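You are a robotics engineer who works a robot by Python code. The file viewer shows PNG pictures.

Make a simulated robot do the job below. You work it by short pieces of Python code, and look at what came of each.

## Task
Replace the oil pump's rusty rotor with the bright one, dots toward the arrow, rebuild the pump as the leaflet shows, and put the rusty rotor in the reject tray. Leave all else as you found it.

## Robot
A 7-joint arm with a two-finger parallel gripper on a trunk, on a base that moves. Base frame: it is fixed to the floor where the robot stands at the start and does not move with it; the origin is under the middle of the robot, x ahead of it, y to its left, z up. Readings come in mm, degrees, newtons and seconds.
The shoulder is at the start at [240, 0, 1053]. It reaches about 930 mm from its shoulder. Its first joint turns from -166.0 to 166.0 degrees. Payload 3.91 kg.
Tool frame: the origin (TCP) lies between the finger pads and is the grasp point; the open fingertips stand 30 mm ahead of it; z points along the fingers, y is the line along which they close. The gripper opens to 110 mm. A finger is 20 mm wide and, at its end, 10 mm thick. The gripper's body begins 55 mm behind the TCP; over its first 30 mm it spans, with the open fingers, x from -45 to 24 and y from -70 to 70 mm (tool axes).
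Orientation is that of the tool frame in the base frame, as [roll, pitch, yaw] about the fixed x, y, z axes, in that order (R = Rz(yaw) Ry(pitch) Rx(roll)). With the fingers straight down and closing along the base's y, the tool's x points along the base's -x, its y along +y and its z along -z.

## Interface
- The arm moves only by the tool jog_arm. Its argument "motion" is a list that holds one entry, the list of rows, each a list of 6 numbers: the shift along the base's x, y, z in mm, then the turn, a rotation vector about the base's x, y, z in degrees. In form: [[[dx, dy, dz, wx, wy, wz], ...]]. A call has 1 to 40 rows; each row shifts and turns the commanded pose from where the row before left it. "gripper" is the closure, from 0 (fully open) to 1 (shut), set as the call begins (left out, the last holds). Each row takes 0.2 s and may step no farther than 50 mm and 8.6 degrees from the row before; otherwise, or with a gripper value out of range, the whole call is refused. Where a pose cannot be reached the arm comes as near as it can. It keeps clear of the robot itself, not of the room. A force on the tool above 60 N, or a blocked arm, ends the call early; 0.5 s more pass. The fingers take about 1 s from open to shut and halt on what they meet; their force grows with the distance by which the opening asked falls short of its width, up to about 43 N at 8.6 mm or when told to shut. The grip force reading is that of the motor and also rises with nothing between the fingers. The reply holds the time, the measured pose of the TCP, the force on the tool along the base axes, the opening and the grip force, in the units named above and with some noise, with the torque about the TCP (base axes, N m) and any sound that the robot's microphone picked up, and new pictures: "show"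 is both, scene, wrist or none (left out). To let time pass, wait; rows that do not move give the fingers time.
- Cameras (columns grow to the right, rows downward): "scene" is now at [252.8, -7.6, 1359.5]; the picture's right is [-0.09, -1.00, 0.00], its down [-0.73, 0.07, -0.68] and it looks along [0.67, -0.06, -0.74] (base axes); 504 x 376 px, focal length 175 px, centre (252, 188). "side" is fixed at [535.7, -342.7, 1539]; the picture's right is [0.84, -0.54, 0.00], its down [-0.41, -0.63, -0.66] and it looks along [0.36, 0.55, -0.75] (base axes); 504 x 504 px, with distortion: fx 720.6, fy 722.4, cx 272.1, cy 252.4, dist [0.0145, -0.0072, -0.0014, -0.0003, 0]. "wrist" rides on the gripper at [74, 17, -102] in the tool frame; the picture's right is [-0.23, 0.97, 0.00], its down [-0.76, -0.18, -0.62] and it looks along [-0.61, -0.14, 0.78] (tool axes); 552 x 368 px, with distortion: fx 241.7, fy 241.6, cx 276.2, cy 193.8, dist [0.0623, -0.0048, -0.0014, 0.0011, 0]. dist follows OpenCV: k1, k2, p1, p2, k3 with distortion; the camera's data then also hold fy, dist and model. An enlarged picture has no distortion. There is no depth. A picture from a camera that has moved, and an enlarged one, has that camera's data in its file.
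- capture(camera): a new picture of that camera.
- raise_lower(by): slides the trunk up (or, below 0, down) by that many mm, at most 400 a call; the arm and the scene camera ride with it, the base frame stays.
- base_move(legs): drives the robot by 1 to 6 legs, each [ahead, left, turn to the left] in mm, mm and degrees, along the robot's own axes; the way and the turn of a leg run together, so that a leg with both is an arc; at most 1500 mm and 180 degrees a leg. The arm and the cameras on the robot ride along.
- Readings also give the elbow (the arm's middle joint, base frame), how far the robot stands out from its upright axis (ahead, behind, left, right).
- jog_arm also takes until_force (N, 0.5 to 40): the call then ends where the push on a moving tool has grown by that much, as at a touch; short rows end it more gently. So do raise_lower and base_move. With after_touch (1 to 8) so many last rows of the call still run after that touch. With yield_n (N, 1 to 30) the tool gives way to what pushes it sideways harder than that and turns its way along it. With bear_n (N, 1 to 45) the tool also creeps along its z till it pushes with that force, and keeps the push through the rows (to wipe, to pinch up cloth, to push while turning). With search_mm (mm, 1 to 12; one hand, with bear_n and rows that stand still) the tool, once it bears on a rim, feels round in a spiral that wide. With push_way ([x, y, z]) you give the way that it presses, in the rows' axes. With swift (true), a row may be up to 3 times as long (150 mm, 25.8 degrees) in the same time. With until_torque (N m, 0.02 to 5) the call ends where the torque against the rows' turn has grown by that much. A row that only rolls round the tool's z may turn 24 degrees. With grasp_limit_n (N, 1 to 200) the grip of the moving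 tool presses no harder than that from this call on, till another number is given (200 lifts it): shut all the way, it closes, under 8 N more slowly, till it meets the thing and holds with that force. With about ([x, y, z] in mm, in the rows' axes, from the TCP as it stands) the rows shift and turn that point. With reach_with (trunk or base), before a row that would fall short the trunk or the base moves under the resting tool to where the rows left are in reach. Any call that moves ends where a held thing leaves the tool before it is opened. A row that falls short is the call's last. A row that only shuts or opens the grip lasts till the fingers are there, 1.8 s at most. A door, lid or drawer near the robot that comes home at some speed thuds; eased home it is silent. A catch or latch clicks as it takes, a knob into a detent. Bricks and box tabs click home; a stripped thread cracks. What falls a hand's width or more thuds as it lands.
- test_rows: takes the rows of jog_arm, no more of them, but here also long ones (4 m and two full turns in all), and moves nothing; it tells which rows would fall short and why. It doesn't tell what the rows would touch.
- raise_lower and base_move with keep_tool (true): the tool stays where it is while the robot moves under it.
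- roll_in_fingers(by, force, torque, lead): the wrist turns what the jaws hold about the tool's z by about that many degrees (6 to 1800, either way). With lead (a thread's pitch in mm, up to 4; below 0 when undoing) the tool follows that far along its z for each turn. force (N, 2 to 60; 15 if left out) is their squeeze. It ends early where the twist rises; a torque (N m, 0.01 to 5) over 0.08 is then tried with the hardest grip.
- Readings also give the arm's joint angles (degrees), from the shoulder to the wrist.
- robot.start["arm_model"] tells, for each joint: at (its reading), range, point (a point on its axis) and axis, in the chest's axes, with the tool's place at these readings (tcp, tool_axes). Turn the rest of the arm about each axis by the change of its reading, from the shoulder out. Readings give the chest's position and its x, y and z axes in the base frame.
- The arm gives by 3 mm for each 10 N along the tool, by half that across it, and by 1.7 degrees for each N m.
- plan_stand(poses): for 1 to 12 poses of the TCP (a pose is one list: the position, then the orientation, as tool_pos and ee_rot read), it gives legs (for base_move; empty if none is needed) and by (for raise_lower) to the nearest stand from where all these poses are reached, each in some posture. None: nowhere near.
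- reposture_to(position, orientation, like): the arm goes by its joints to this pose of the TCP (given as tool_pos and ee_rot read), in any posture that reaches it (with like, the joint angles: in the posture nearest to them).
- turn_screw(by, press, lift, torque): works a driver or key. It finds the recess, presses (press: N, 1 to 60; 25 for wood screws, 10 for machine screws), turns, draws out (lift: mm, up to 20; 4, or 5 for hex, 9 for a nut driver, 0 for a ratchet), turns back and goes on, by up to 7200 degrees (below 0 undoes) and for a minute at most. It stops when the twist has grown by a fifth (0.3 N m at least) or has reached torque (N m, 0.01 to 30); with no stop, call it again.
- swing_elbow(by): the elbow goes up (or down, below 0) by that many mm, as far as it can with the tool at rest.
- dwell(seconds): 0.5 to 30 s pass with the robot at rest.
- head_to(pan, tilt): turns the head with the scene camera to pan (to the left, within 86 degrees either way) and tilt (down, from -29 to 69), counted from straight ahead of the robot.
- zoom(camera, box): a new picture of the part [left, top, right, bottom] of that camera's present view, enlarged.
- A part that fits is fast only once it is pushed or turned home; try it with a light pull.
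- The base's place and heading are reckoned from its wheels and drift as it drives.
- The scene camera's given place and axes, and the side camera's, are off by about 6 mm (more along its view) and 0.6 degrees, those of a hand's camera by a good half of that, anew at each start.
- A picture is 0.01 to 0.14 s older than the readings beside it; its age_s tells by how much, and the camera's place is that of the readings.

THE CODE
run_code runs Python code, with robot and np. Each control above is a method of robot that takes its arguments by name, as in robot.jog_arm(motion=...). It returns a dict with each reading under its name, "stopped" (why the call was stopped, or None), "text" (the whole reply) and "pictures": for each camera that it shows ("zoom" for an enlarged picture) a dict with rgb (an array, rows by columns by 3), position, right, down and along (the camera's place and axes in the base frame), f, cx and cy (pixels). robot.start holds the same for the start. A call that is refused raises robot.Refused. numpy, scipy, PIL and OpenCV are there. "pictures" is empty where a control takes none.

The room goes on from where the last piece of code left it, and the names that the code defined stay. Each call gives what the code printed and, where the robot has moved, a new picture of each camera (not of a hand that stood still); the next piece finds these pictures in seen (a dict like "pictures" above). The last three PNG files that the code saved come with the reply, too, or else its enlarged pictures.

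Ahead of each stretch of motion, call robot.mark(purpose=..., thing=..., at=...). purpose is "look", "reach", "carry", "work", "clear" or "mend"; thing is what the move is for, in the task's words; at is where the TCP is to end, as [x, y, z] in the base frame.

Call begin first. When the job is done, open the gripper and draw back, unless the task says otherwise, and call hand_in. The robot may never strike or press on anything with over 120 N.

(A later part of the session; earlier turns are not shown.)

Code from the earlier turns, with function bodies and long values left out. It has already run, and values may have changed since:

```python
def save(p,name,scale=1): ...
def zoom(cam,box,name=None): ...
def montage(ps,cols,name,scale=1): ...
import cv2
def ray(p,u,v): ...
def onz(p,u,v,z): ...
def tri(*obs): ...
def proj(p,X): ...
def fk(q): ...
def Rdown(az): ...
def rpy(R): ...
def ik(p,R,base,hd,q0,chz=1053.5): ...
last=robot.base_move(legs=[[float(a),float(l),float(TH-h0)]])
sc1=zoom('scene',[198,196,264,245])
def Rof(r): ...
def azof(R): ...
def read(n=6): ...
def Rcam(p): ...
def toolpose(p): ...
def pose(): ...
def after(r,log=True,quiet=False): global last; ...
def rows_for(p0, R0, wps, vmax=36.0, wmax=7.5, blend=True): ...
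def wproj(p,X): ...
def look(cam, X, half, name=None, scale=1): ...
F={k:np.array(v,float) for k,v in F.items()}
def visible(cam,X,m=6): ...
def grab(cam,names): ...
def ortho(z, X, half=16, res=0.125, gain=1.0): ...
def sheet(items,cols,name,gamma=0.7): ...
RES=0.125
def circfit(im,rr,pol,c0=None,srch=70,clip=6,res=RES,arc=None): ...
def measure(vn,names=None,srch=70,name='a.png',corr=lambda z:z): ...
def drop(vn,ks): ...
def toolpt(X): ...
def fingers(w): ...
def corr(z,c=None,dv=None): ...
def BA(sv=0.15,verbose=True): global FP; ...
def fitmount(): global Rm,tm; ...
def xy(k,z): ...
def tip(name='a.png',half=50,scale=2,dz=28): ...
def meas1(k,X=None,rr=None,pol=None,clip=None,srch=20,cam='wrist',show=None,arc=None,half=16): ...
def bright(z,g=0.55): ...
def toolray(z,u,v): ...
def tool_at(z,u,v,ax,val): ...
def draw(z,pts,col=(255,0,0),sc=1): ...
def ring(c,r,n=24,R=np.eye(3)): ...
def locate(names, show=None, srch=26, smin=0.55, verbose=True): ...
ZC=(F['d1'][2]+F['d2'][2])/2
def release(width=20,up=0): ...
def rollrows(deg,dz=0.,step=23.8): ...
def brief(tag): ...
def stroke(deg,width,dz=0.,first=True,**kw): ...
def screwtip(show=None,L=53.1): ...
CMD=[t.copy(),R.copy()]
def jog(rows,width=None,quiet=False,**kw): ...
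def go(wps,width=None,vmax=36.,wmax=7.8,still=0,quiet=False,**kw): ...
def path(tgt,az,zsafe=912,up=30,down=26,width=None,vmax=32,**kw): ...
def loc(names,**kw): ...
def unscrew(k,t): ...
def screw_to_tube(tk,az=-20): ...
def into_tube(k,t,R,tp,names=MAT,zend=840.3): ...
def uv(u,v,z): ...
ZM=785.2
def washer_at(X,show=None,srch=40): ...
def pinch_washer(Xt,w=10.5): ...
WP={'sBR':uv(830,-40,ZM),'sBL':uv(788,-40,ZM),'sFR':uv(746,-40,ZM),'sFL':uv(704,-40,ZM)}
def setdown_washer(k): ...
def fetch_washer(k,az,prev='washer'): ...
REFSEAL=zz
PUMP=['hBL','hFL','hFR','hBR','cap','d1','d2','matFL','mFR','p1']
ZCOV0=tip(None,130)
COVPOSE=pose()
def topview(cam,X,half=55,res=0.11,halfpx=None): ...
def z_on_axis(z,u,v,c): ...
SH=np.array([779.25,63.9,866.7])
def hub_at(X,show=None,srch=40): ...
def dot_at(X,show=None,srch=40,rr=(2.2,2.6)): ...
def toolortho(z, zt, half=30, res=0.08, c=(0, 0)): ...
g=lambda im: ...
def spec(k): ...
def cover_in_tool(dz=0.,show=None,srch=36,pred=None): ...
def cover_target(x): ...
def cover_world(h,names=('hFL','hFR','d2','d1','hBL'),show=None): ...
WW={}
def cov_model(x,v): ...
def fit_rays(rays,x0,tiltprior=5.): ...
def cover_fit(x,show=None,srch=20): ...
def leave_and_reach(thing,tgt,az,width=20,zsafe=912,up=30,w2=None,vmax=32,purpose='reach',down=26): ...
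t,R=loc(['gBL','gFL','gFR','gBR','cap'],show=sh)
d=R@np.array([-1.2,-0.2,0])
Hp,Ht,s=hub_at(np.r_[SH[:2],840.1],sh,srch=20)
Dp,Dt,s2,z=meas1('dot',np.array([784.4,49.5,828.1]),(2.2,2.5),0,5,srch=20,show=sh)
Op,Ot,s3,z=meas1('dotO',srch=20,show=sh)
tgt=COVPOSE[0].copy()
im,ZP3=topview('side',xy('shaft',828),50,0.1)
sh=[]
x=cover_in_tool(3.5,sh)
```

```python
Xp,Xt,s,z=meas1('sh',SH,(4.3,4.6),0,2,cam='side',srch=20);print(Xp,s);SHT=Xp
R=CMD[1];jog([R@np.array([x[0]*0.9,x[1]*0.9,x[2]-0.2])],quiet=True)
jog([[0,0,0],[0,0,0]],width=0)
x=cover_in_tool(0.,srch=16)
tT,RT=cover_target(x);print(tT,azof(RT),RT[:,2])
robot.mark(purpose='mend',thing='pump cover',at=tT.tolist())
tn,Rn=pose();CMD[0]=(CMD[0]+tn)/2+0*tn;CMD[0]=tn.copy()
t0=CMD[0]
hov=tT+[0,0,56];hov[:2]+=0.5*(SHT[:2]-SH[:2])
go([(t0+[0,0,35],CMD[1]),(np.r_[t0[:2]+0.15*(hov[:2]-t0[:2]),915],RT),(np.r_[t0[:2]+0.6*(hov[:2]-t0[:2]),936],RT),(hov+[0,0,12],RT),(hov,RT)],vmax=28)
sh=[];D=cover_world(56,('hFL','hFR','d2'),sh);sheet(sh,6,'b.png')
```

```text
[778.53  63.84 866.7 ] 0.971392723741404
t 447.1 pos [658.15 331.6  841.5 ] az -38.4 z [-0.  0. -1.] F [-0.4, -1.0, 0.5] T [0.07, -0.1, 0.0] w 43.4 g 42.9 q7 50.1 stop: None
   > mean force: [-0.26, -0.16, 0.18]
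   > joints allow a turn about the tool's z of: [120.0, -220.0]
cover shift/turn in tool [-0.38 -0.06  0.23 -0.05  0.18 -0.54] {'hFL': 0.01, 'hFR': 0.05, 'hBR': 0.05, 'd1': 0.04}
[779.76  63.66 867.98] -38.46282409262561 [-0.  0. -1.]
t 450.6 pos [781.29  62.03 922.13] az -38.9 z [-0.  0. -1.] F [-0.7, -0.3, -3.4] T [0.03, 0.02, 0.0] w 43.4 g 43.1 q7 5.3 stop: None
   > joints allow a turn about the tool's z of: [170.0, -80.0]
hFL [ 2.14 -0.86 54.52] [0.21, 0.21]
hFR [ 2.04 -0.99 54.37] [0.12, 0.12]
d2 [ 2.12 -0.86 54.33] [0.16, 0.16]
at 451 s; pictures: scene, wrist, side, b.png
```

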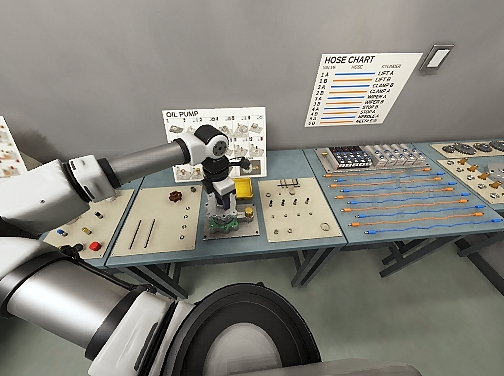

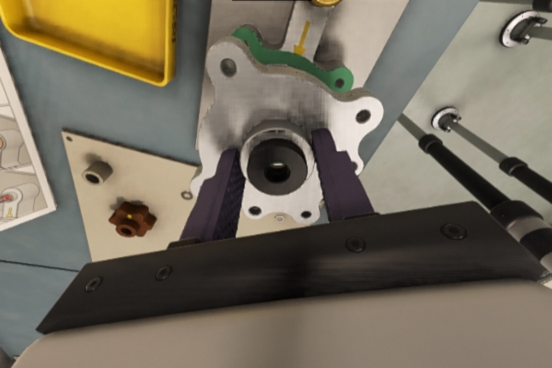

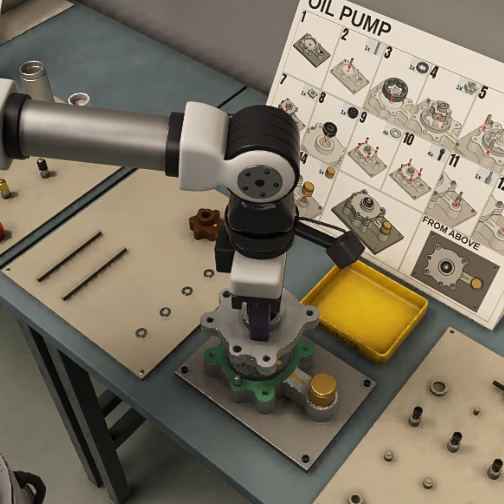

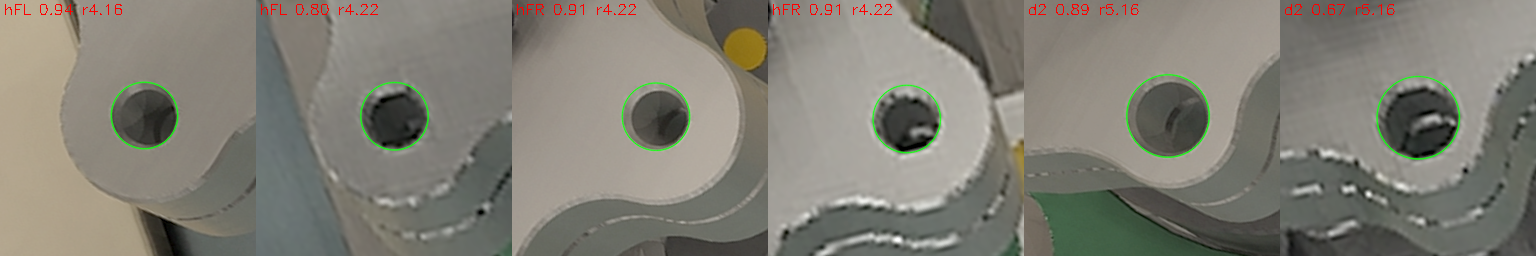

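```python
m=D.mean(0);d=np.r_[0.5*(SHT[:2]-SH[:2])-m[:2],0]
jog([[d[0]*0.6,d[1]*0.6,-4,0,0,0.1],[d[0]*0.4,d[1]*0.4,-4]]+[[0,0,-5]]*3+[[0,0,-2.5]]*6,until_force=8)
sh=[];D=cover_world(m[2]-38,('hFL','hFR','d2'),sh)
m=D.mean(0)
if not last['stopped'] and np.hypot(*m[:2])<2:
    jog([[-m[0]*0.85,-m[1]*0.85,-1.5]]+[[0,0,-2]]*6+[[0,0,-1.3]]*8,until_force=10)
    sh=[];D=cover_world(0,('hFL','hFR','d2'),sh)
sheet(sh,6,'b.png')
ZCOV1=tip(None,130)
montage([bright(ZCOV0,0.7),bright(ZCOV1,0.7)],2,'a.png',1.5)
```

```text
t 453.1 pos [778.38  64.36 885.11] az -38.8 z [-0.  0. -1.] F [0.1, 0.1, -3.5] T [-0.01, -0.02, 0.02] w 43.4 g 42.7 q7 4.3 stop: None
   > joints allow a turn about the tool's z of: [170.0, -140.0]
hFL [-1.87  0.81 17.59] [0.03, 0.03]
hFR [-2.57  0.53 17.58] [0.06, 0.06]
d2 [-2.1   0.87 17.22] [0.08, 0.08]
at 453 s; pictures: scene, wrist, side, b.png, a.png
```

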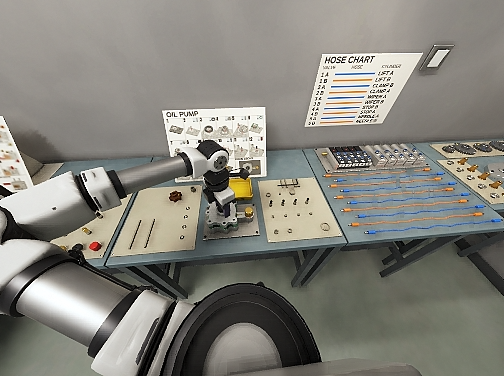

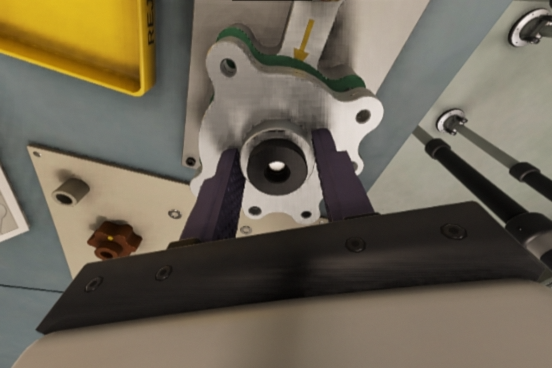

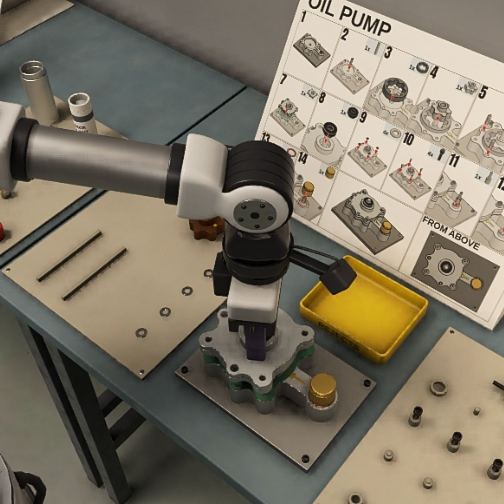

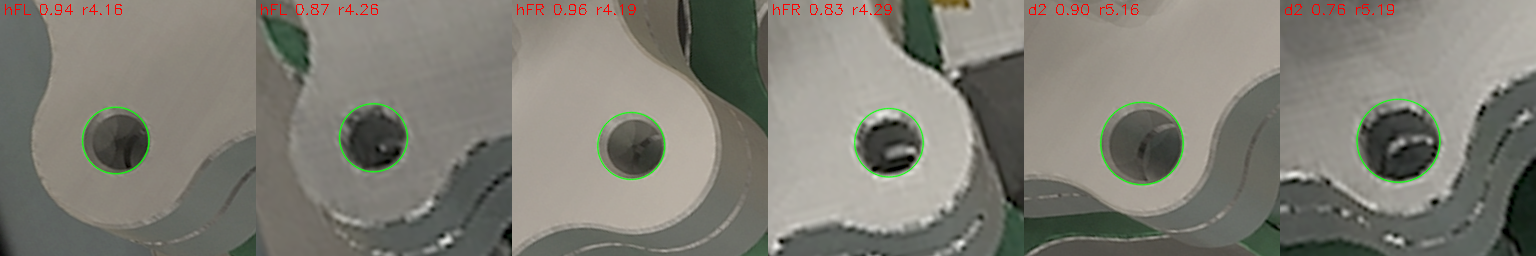

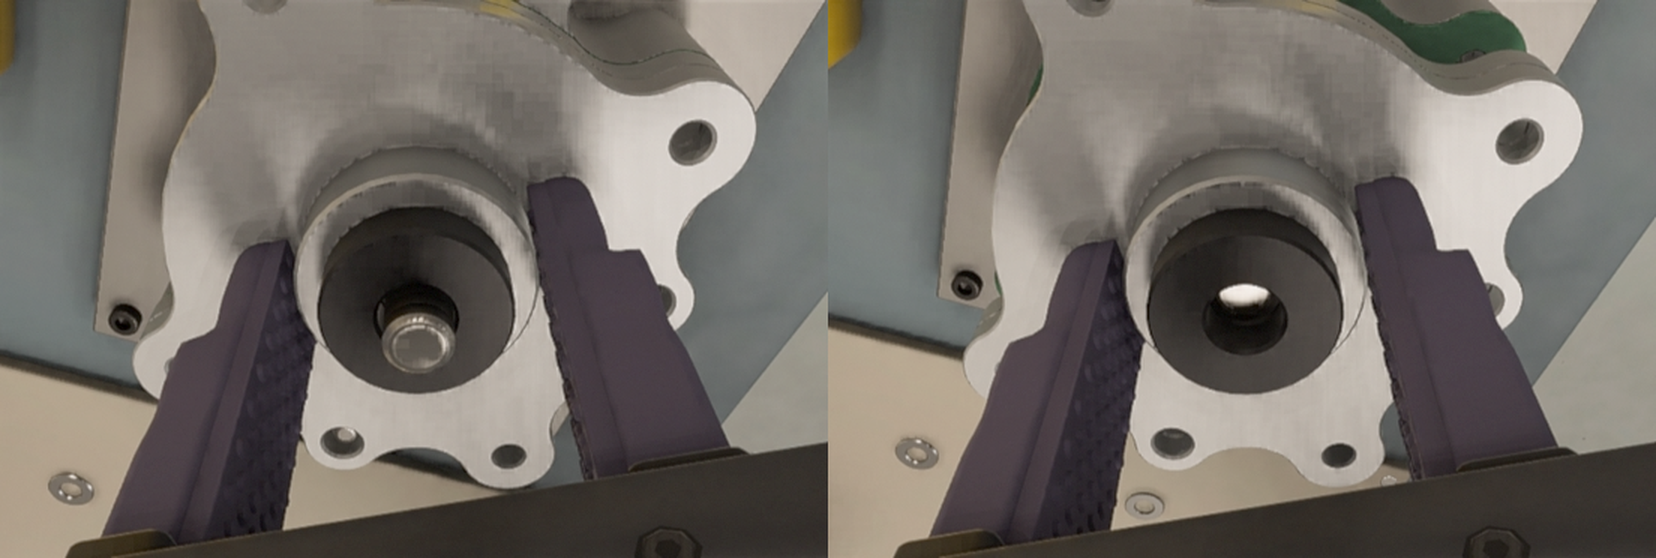

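```python
jog([[0.9,-0.2,-1.3,0,0,0.2],[0.8,-0.2,-1.3,0,0,0.2]],quiet=True)
sh=[];D=cover_world(15,('hFL','hFR','d2'),sh)
m=D.mean(0)
if np.hypot(*m[:2])<1.6:
    jog([[-m[0]*0.7,-m[1]*0.7,-1.0]]+[[0,0,-2]]*5+[[0,0,-1.3]]*9,until_force=10)
    sh=[];D=cover_world(0,('hFL','hFR','d2'),sh)
ZCOV1=tip(None,130)
montage([bright(ZCOV0,0.7),bright(ZCOV1,0.7)],2,'a.png',1.5)
```

```text
hFL [-0.39 -0.82 16.27] [0.07, 0.07]
hFR [-0.54 -0.89 16.57] [0.06, 0.06]
d2 [-0.35 -0.75 16.23] [0.03, 0.03]
t 457.2 pos [779.76  65.83 868.26] az -38.4 z [-0.  0. -1.] F [-0.9, 0.3, -2.1] T [0.02, -0.02, 0.0] w 43.4 g 42.9 q7 3.3 stop: stopped in row 14: the force on the tool changed by as much as was asked; the commanded pose now lies on the row's line, as far along as the tool got
   > joints allow a turn about the tool's z of: [170.0, -180.0]
   > stopped in row 14: the force on the tool changed by as much as was asked; the commanded pose now lies on the row's line, as far along as the tool got
hFL [ 0.05  0.59 -0.45] [0.03, 0.03]
hFR [-0.07  0.45 -0.12] [0.02, 0.02]
d2 [ 0.07  0.55 -0.25] [0.04, 0.04]
at 457 s; pictures: scene, wrist, side, a.png
```

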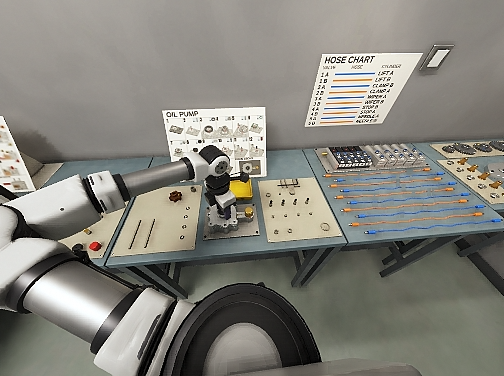

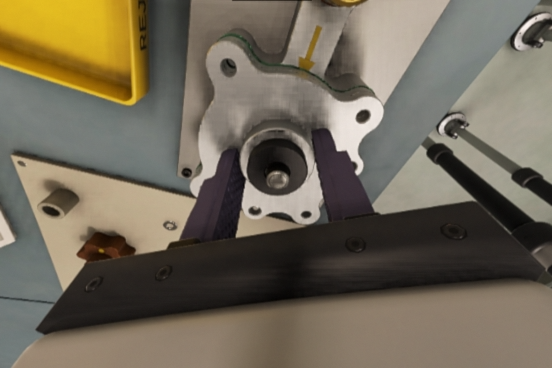

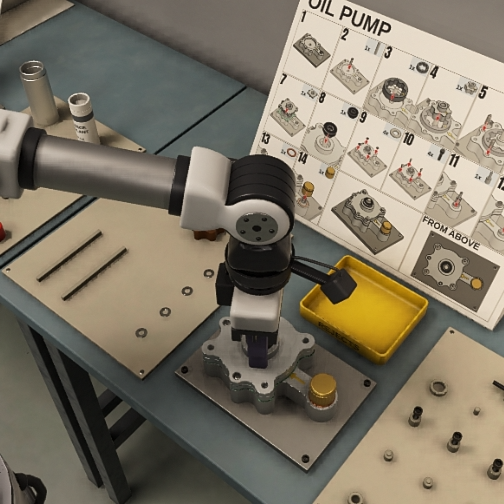

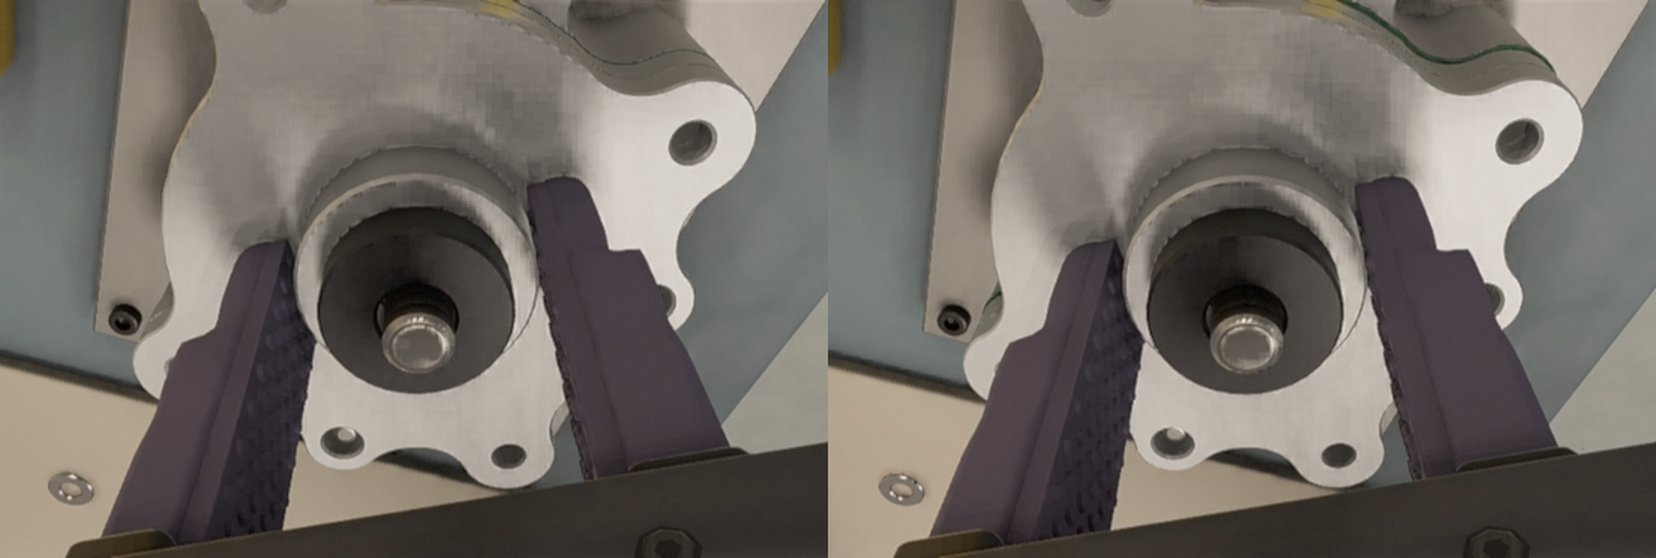

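```python
jog([[0,-0.55,0],[0,0,-0.6]],quiet=True);brief('nudge')
sh=[];D=cover_world(0,('hFL','hFR','d2'),sh)
```

```text
nudge t 457.6 F [1.5, -0.3, -0.7] T [-0.03, 0.02, -0.03] w 43.4 q7 3.3 elb [467.9, 239.6, 1138.4] z 868.3 
hFL [-0.11  0.31  0.1 ] [0.06, 0.06]
hFR [-0.14  0.3   0.18] [0.05, 0.05]
d2 [-0.03  0.38  0.  ] [0.04, 0.04]
at 458 s; pictures: scene, wrist, side, 1479_zoom.png, 1482_zoom.png, 1485_zoom.png
```

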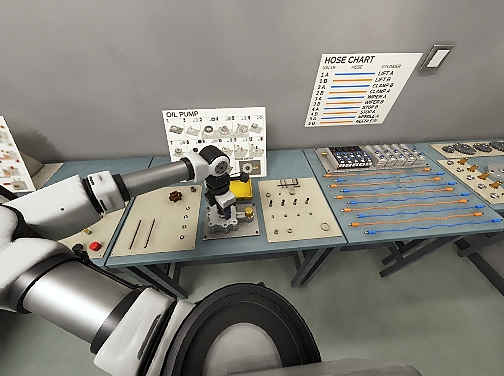

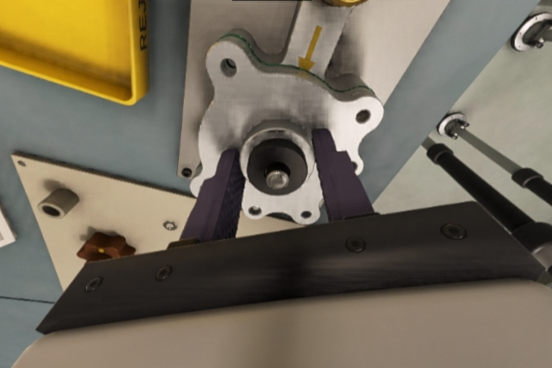

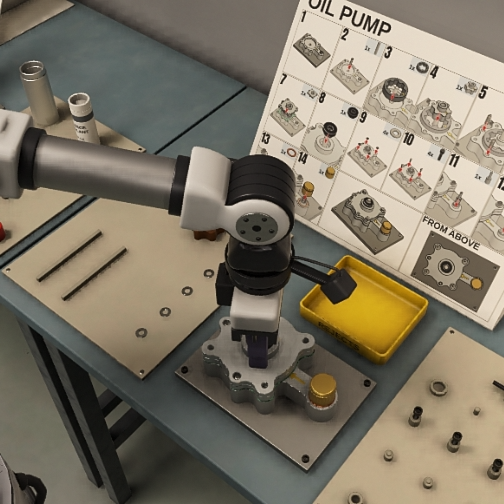

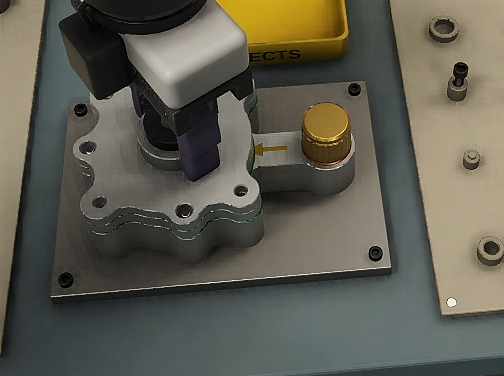

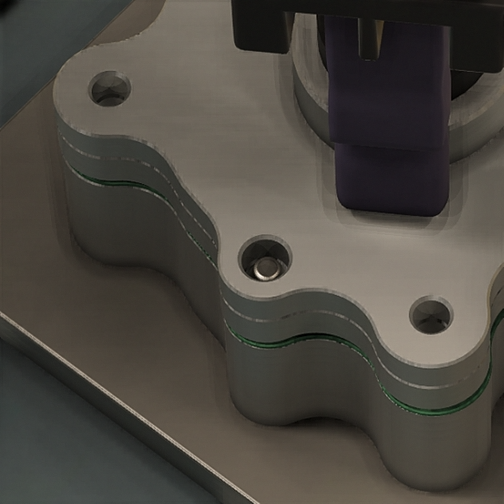

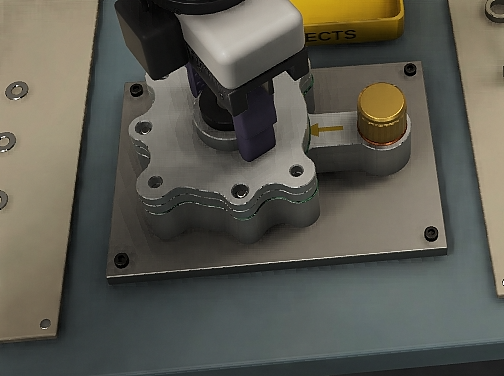

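```python
sh=[]
for k in WP:
    Xp,Xt,s,z=meas1('washer',WW[k],(7.2,7.7),0,4,srch=40,show=sh,cam='side');print(k,Xp-WW[k],s)
    if s>0.7: WW[k]=Xp
CMD[:]=pose()
leave_and_reach(('pump cover','washer'),np.r_[WW['sBR'][:2],ZM+30+7],-25,width=58,w2=24,zsafe=907,up=38)
Xt,s=washer_at(WW['sBR'],sh);print(Xt,s);sheet(sh,5,'b.png')
zz=look('side',xy('shaft',850),28)
A_=ortho(corr(REFSEAL),xy('shaft',850),28,0.07);B_=ortho(corr(zz),xy('shaft',850),28,0.07)
montage([{'rgb':g(A_)},{'rgb':g(B_)}],2,'a.png')
```

```text
sBR [-0.03 -0.09  0.  ] 0.9156802507973324
sBL [-0.06  0.12  0.  ] 0.9296090769065393
sFR [-0.06  0.03  0.  ] 0.8938315841137059
sFL [-0.16  0.    0.  ] 0.9155271896972761
t 461.4 pos [797.73 227.21 818.73] az -25.0 z [ 0. -0. -1.] F [0.3, 0.0, 1.5] T [0.02, 0.01, -0.01] w 24.1 g 0.1 q7 15.8 stop: None
   > joints allow a turn about the tool's z of: [150.0, -190.0]
[-1.45 -2.44 32.53] 0.999999896283469
at 461 s; pictures: scene, wrist, side, b.png, a.png
```

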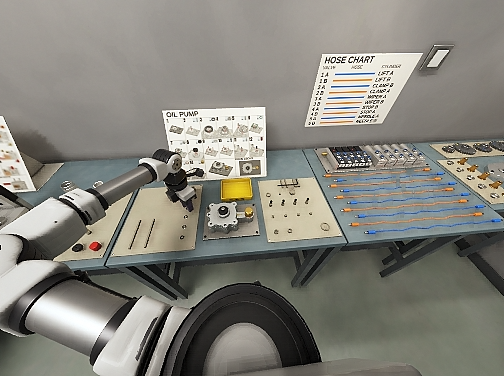

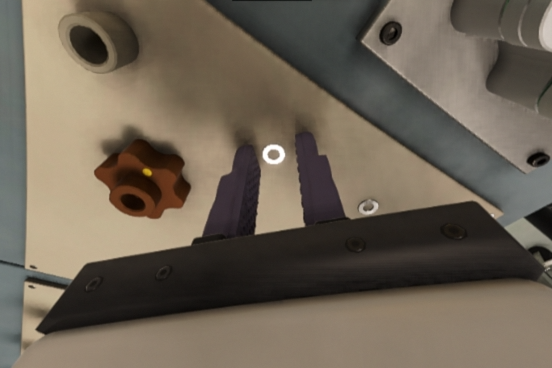

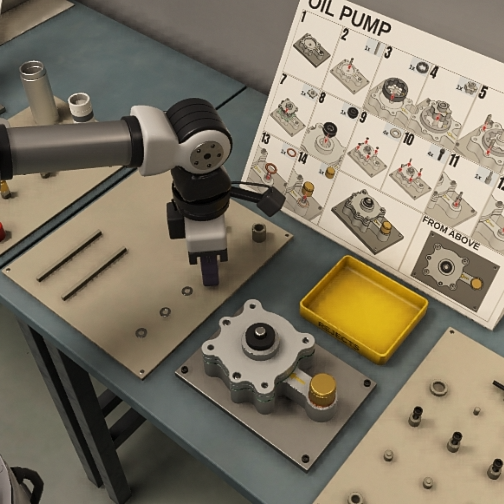

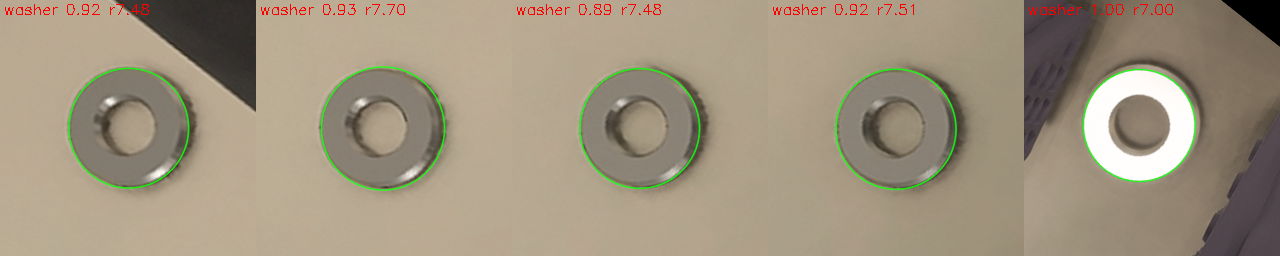

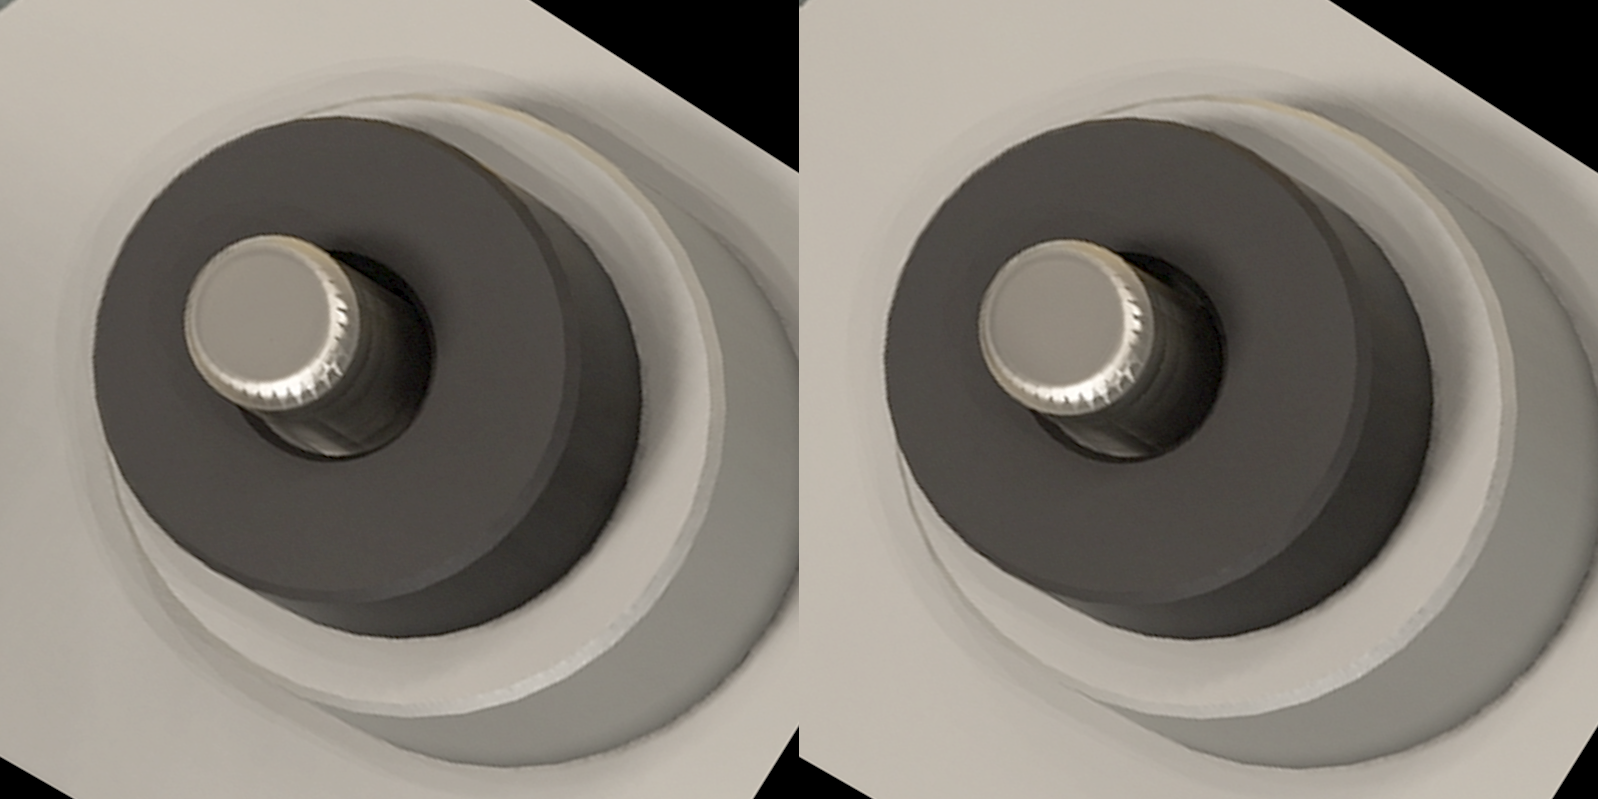

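```python
def fitX(z,X,rr,pol,clip,arc=None,half=26,srch=12,show=None):
    im=ortho(corr(z),X,half);n=im.shape[0]
    s,cx,cy,r=circfit(im,rr,pol,srch=srch,clip=clip,arc=arc)
    if show is not None:
        im=im.copy();cv2.circle(im,(int(cx*16),int(cy*16)),int(r*16),(0,255,0),1,cv2.LINE_AA,4);show.append(('%.2f r%.2f'%(s,r*RES),im))
    return X+np.array([-(cy-(n-1)/2)*RES,-(cx-(n-1)/2)*RES,0]),r*RES
sc1['cam']='scene'
scn=zoom('scene',[198,196,264,245]);scn['cam']='scene'
sh=[]
for nm,z,a0 in (('side ref',REFSEAL,-149),('side now',zz,-149),('scene ref',sc1,-119),('scene now',scn,-119)):
    S,r=fitX(z,xy('shaft',857),(16.95,17.05),1,10,arc=(a0-80,a0+80),show=sh)
    B,r2=fitX(z,xy('shaft',847.3),(21.9,22.1),0,3,arc=(a0+100,a0+260),show=sh)
    print(nm,(S-B)[:2],r,r2)
sheet(sh,4,'a.png')
```

```text
side ref [-0.28 -0.44] 16.95 21.9
side now [-0.31 -0.41] 16.95 21.9
scene ref [-0.25 -0.22] 16.95 21.9
scene now [-0.19 -0.19] 16.95 21.9
at 461 s; pictures: a.png
```

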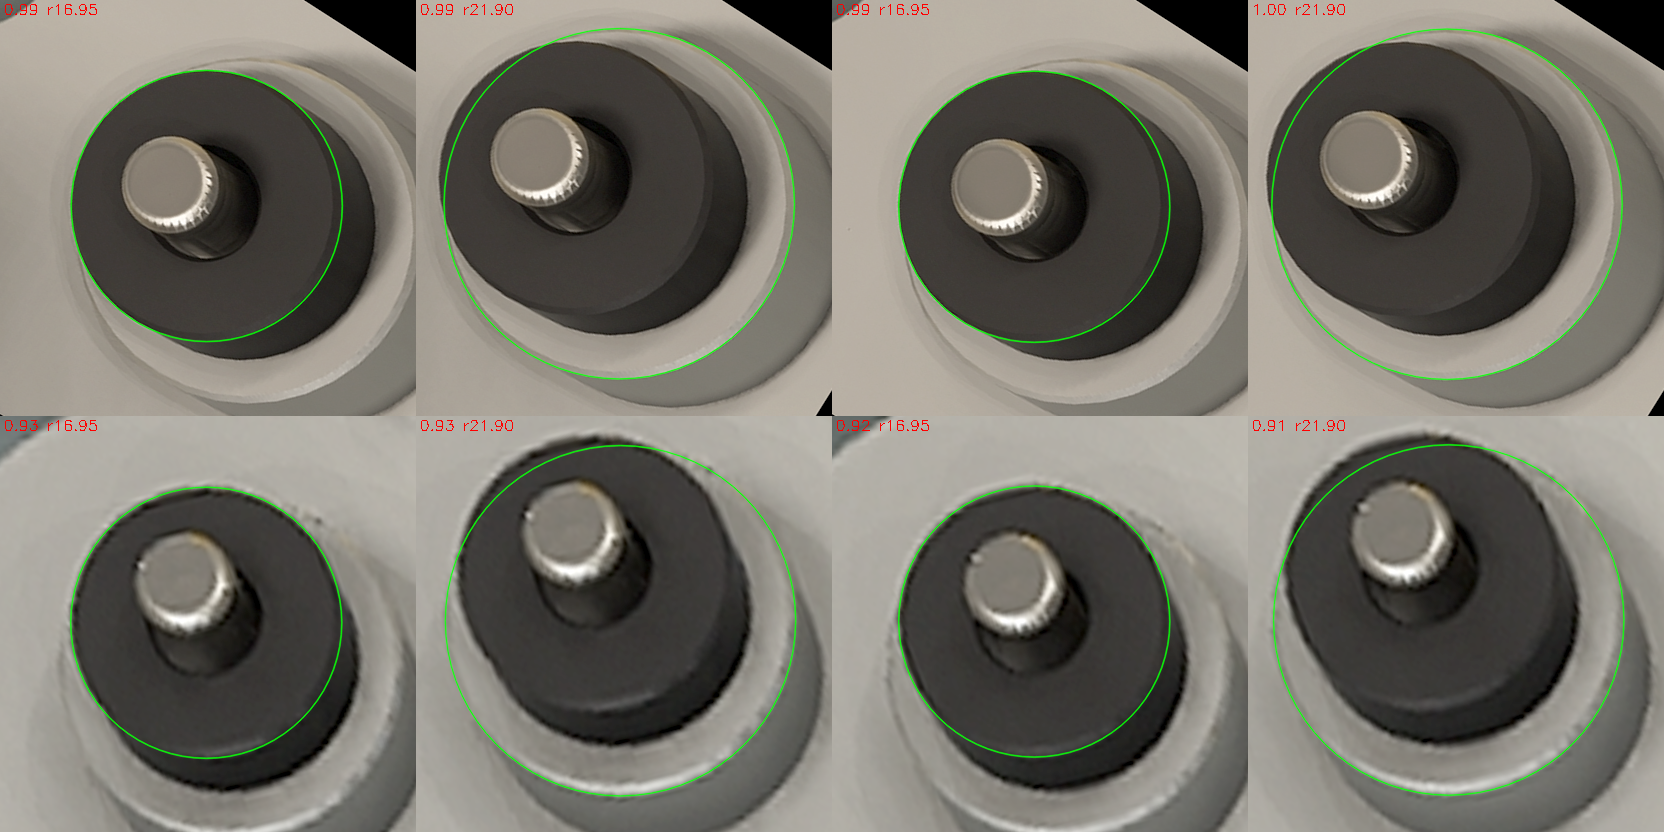

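```python
sh=[]
for k in ['hBL','hFL','hFR','hBR','d1','d2']:
    Xp,Xt_,s,z=meas1(k,cam='side',show=sh,srch=8);print(k,Xp-F[k],round(s,2))
    if s>0.7: F[k]=Xp
def held_washer(show=None):
    Xp,Xt,s,z=meas1('wh',toolpt([0,0,28.7]),(3.7,4.05),0,5,srch=22,show=show);return Xt,s
def carry_washer(k,az):
    robot.mark(purpose='carry',thing='washer',at=xy('h'+k,866.3).tolist())
    path(xy('h'+k,ZC+30+7),az,zsafe=897 if k in('BL','FL') else 905,up=22,down=16,vmax=28)
    assert 12.8<last['gripper_width']<15
    sh=[];wt,s=held_washer(sh)
    t,R=loc([n for n in PUMP if n!='h'+k],show=sh);sheet(sh,7,'b.png')
    H=(xy('h'+k,ZC)+xy('s'+k,ZC))/2
    d=H-(t+R@(wt+[0,0,1.6]));print('washer in tool',wt,s,'to go',d)
    return wt,d
pinch_washer(Xt)
assert 12.8<last['gripper_width']<15
wt,d=carry_washer('BR',-60)
save(bright(tip(None,46),0.8),'a.png',1.4)
```

```text
hBL [-0.16  0.47  0.  ] 0.83
hFL [-0.16  0.41  0.  ] 0.99
hFR [-0.03  0.47  0.  ] 1.0
hBR [0.03 0.5  0.  ] 0.83
d1 [-0.16  0.41  0.  ] 0.8
d2 [0.   0.44 0.  ] 0.95
t 463.4 pos [795.79 229.89 816.13] az -24.9 z [ 0. -0. -1.] F [-0.9, 0.6, 0.7] T [0.03, 0.01, 0.0] w 24.1 g 0.0 q7 16.2 stop: stopped in row 7: the force on the tool changed by as much as was asked; the commanded pose now lies on the row's line, as far along as the tool got
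   > joints allow a turn about the tool's z of: [150.0, -190.0]
   > stopped in row 7: the force on the tool changed by as much as was asked; the commanded pose now lies on the row's line, as far along as the tool got
t 464.4 pos [795.78 229.78 816.13] az -24.9 z [ 0. -0. -1.] F [-0.8, 0.4, 0.2] T [0.0, 0.01, -0.01] w 13.4 g 12.7 q7 16.2 stop: None
   > mean force: [-0.06, -0.09, 0.03]
   > joints allow a turn about the tool's z of: [150.0, -190.0]
t 467.2 pos [826.68  42.38 873.48] az -59.6 z [-0. -0. -1.] F [-0.1, -0.3, -0.1] T [-0.01, 0.0, -0.02] w 13.4 g 13.1 q7 21.8 stop: None
   > joints allow a turn about the tool's z of: [150.0, -200.0]
locate [826.62  41.39 872.3 ] d [-0.06 -0.98 -1.18] [-0.01 -0.    0.02] {'hFR': 0.01, 'cap': 0.03, 'd2': 0.02}
   cmd-true [0.45 1.1  0.74] [ 0.14 -0.2  -0.41]
washer in tool [ 1.12  0.07 28.7 ] 0.6601394122217401 to go [ 0.04  1.92 -5.96]
at 467 s; pictures: scene, wrist, side, b.png, a.png
```

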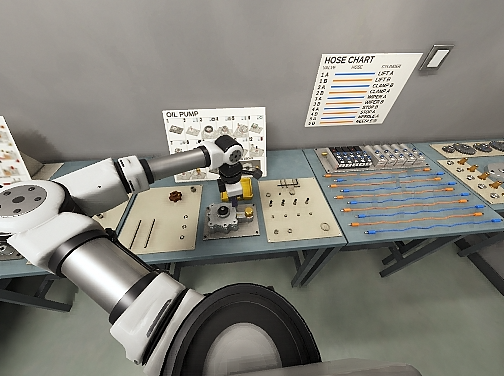

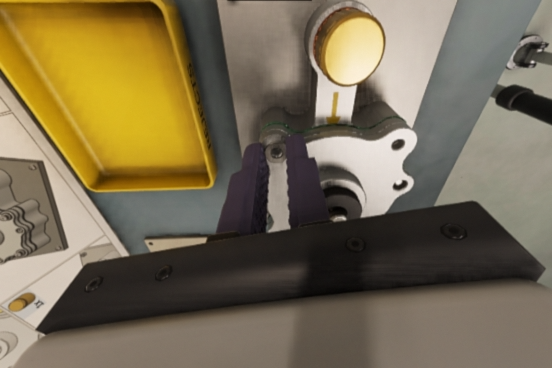

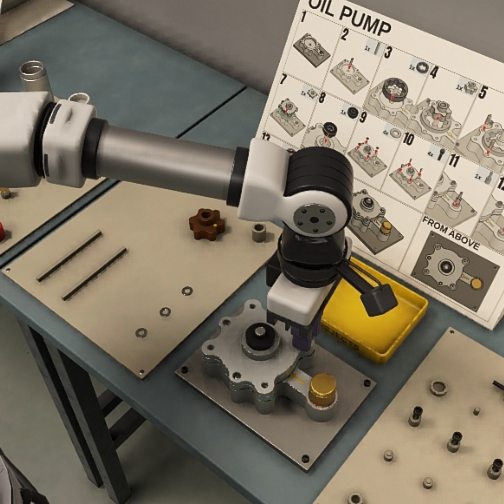

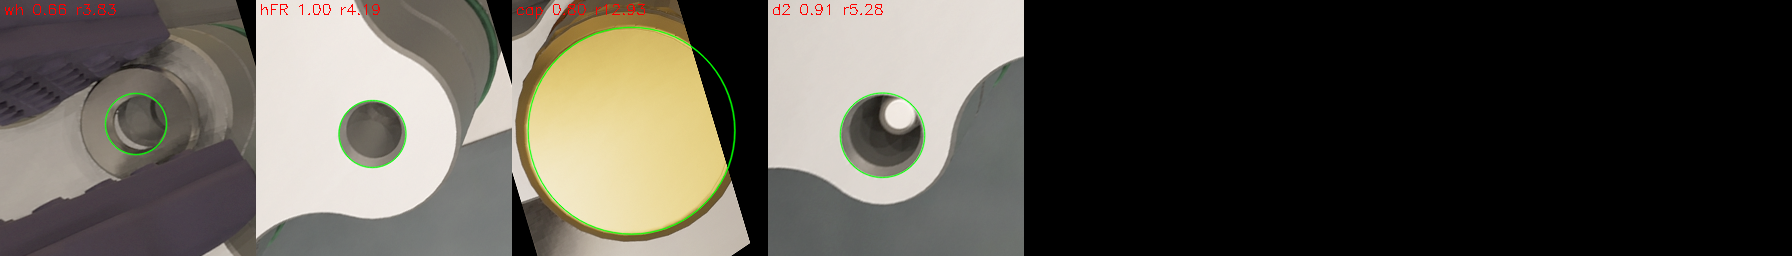

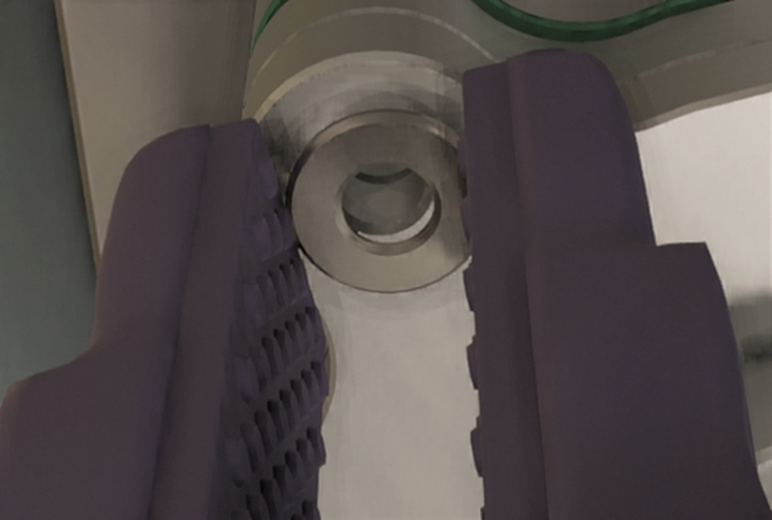

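```python
def lay_washer(k,wt,d):
    H=(xy('h'+k,ZC)+xy('s'+k,ZC))/2
    jog([[d[0]*0.9,d[1]*0.9,min(0,d[2]+2.5)]]+[[0,0,-1]]*7,until_force=2.5,quiet=True);brief('touch');assert last['stopped']
    for i in range(3):
        t,R=loc([n for n in PUMP if n!='h'+k]);d=H-(t+R@(wt+[0,0,1.6]));print('left',d)
        if np.hypot(*d[:2])<0.5 or i==2: break
        jog([[d[0]*0.8,d[1]*0.8,0],[0,0,0]],quiet=True)
    return tip(None,46)
z=lay_washer('BR',wt,d)
save(bright(z,0.8),'a.png',1.4)
```

```text
touch t 469.0 F [1.2, 0.4, 0.3] T [0.0, 0.0, -0.01] w 13.4 q7 22.1 elb [525.9, 233.8, 1131.1] z 867.2 stopped in row 7: the force on the tool changed by as much as was asked; the commanded pose now lies on the row's line, as far along as the tool got
locate [827.19  44.03 866.7 ] d [-0.02 -1.   -0.52] [-0.01 -0.01 -0.04] {'hFR': 0.03, 'cap': 0.06, 'd2': 0.05}
   cmd-true [0.02 1.   0.52] [0.01 0.01 0.04]
left [-0.53 -0.78 -0.37]
locate [827.22  44.07 866.63] d [-0.06 -1.05 -0.59] [-0.01 -0.01 -0.04] {'hFR': 0.08, 'cap': 0.03, 'd2': 0.1}
   cmd-true [-0.46 -0.66  0.07] [0.02 0.   0.03]
left [-0.56 -0.81 -0.3 ]
locate [828.13  42.59 867.27] d [ 1.2  -0.44 -0.45] [-0.01 -0.02 -0.05] {'hFR': 0.14, 'cap': 0.1, 'd2': 0.06}
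   cmd-true [-1.36  0.83 -0.64] [ 0.02 -0.01  0.12]
left [-1.46  0.67 -0.94]
at 470 s; pictures: scene, wrist, side, a.png
```

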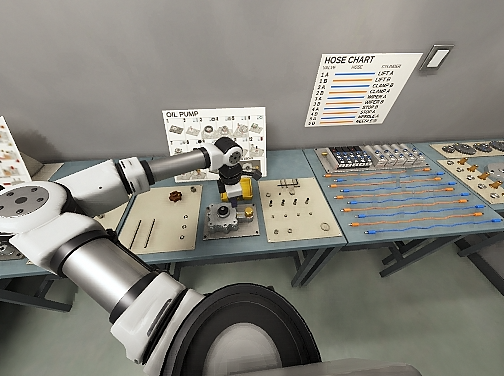

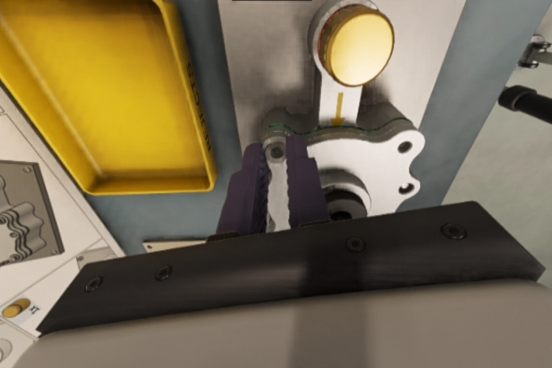

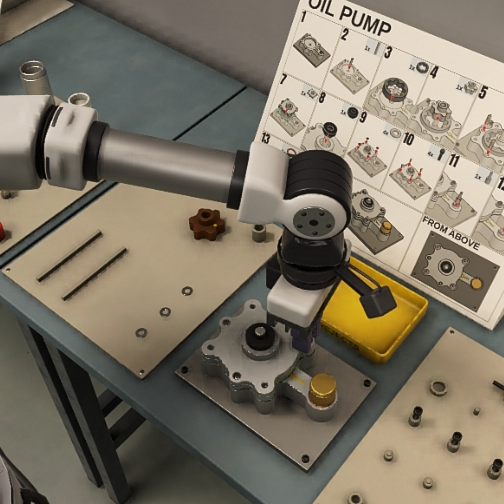

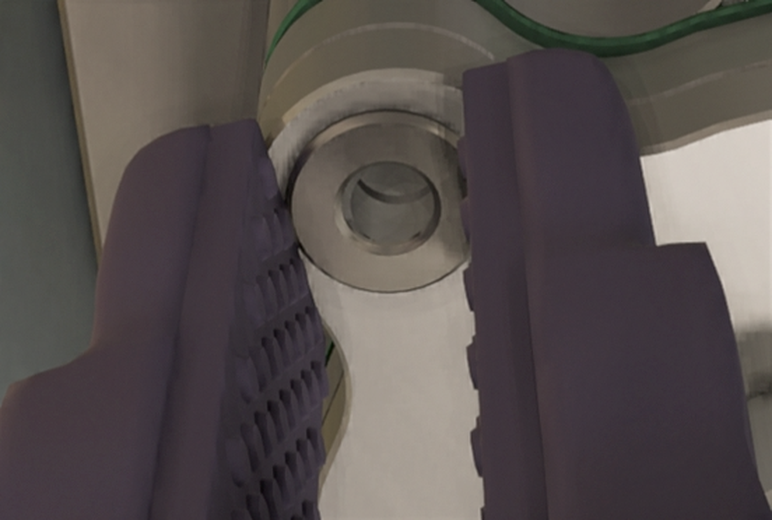

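```python
k='BR';H=(xy('h'+k,ZC)+xy('s'+k,ZC))/2
jog([[-0.75,0.55,-0.5],[0,0,0]],quiet=True);brief('nudge')
t,R=loc([n for n in PUMP if n!='h'+k]);d=H-(t+R@(wt+[0,0,1.6]));print('left',d)
save(bright(tip(None,46),0.8),'a.png',1.4)
```

```text
nudge t 470.5 F [0.0, 0.1, 0.7] T [-0.02, 0.01, -0.01] w 13.4 q7 22.0 elb [520.9, 234.9, 1128.0] z 866.4 
locate [825.29  43.58 866.87] d [0.02 0.59 0.51] [0.01 0.01 0.05] {'hFR': 0.06, 'cap': 0.09, 'd2': 0.04}
   cmd-true [ 2.09 -0.44 -0.1 ] [0.1  0.05 0.06]
left [ 1.34 -0.29 -0.54]
at 471 s; pictures: scene, wrist, side, a.png
```

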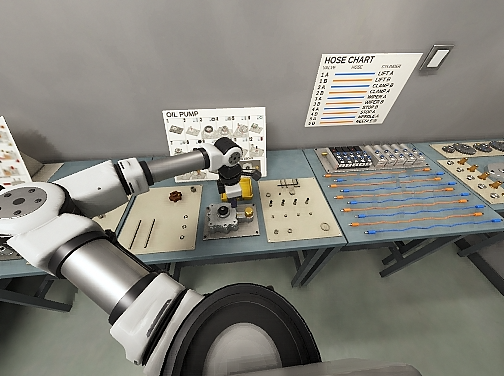

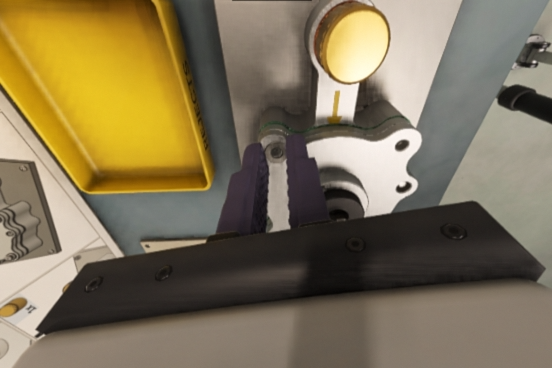

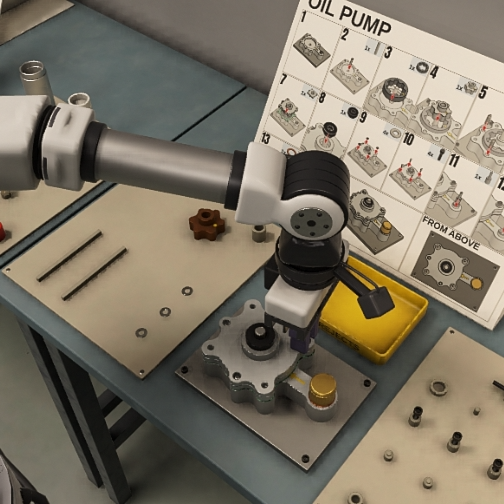

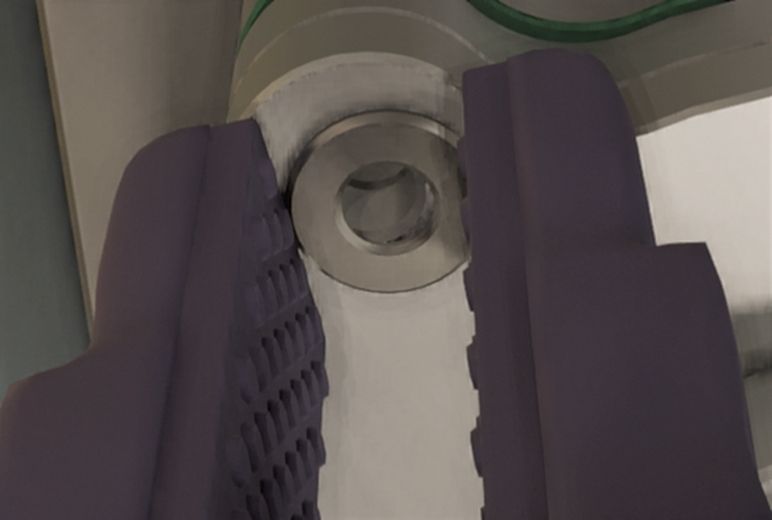

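```python
def wristnudge(d,L=235.,dz=0.):
    w=np.degrees([d[1]/L,-d[0]/L,0])
    return [d[0]*205/L,d[1]*205/L,dz,w[0],w[1],0]
print(last['joint angles'])
jog([wristnudge(d*0.95),[0,0,0]],quiet=True);brief('nudge');print(last['joint angles'])
t,R=loc([n for n in PUMP if n!='h'+k]);d=H-(t+R@(wt+[0,0,1.6]));print('left',d)
save(bright(tip(None,46),0.8),'a.png',1.4)
```

```text
[-63.1, 103.0, 94.1, 121.2, 80.7, 80.1, 22.0]
nudge t 471.4 F [-0.9, 0.0, -1.0] T [-0.02, 0.01, -0.02] w 13.4 q7 21.7 elb [524.9, 232.1, 1128.7] z 866.8 
[-63.0, 103.0, 94.0, 121.3, 81.1, 79.8, 21.7]
locate [827.04  42.63 866.59] d [ 0.28 -0.89 -0.21] [0.   0.01 0.09] {'hFR': 0.05, 'cap': 0.11, 'd2': 0.09}
   cmd-true [-0.64  0.71  0.28] [-0.16  0.05  0.22]
left [-0.56  0.56 -0.25]
at 471 s; pictures: scene, wrist, side, a.png
```

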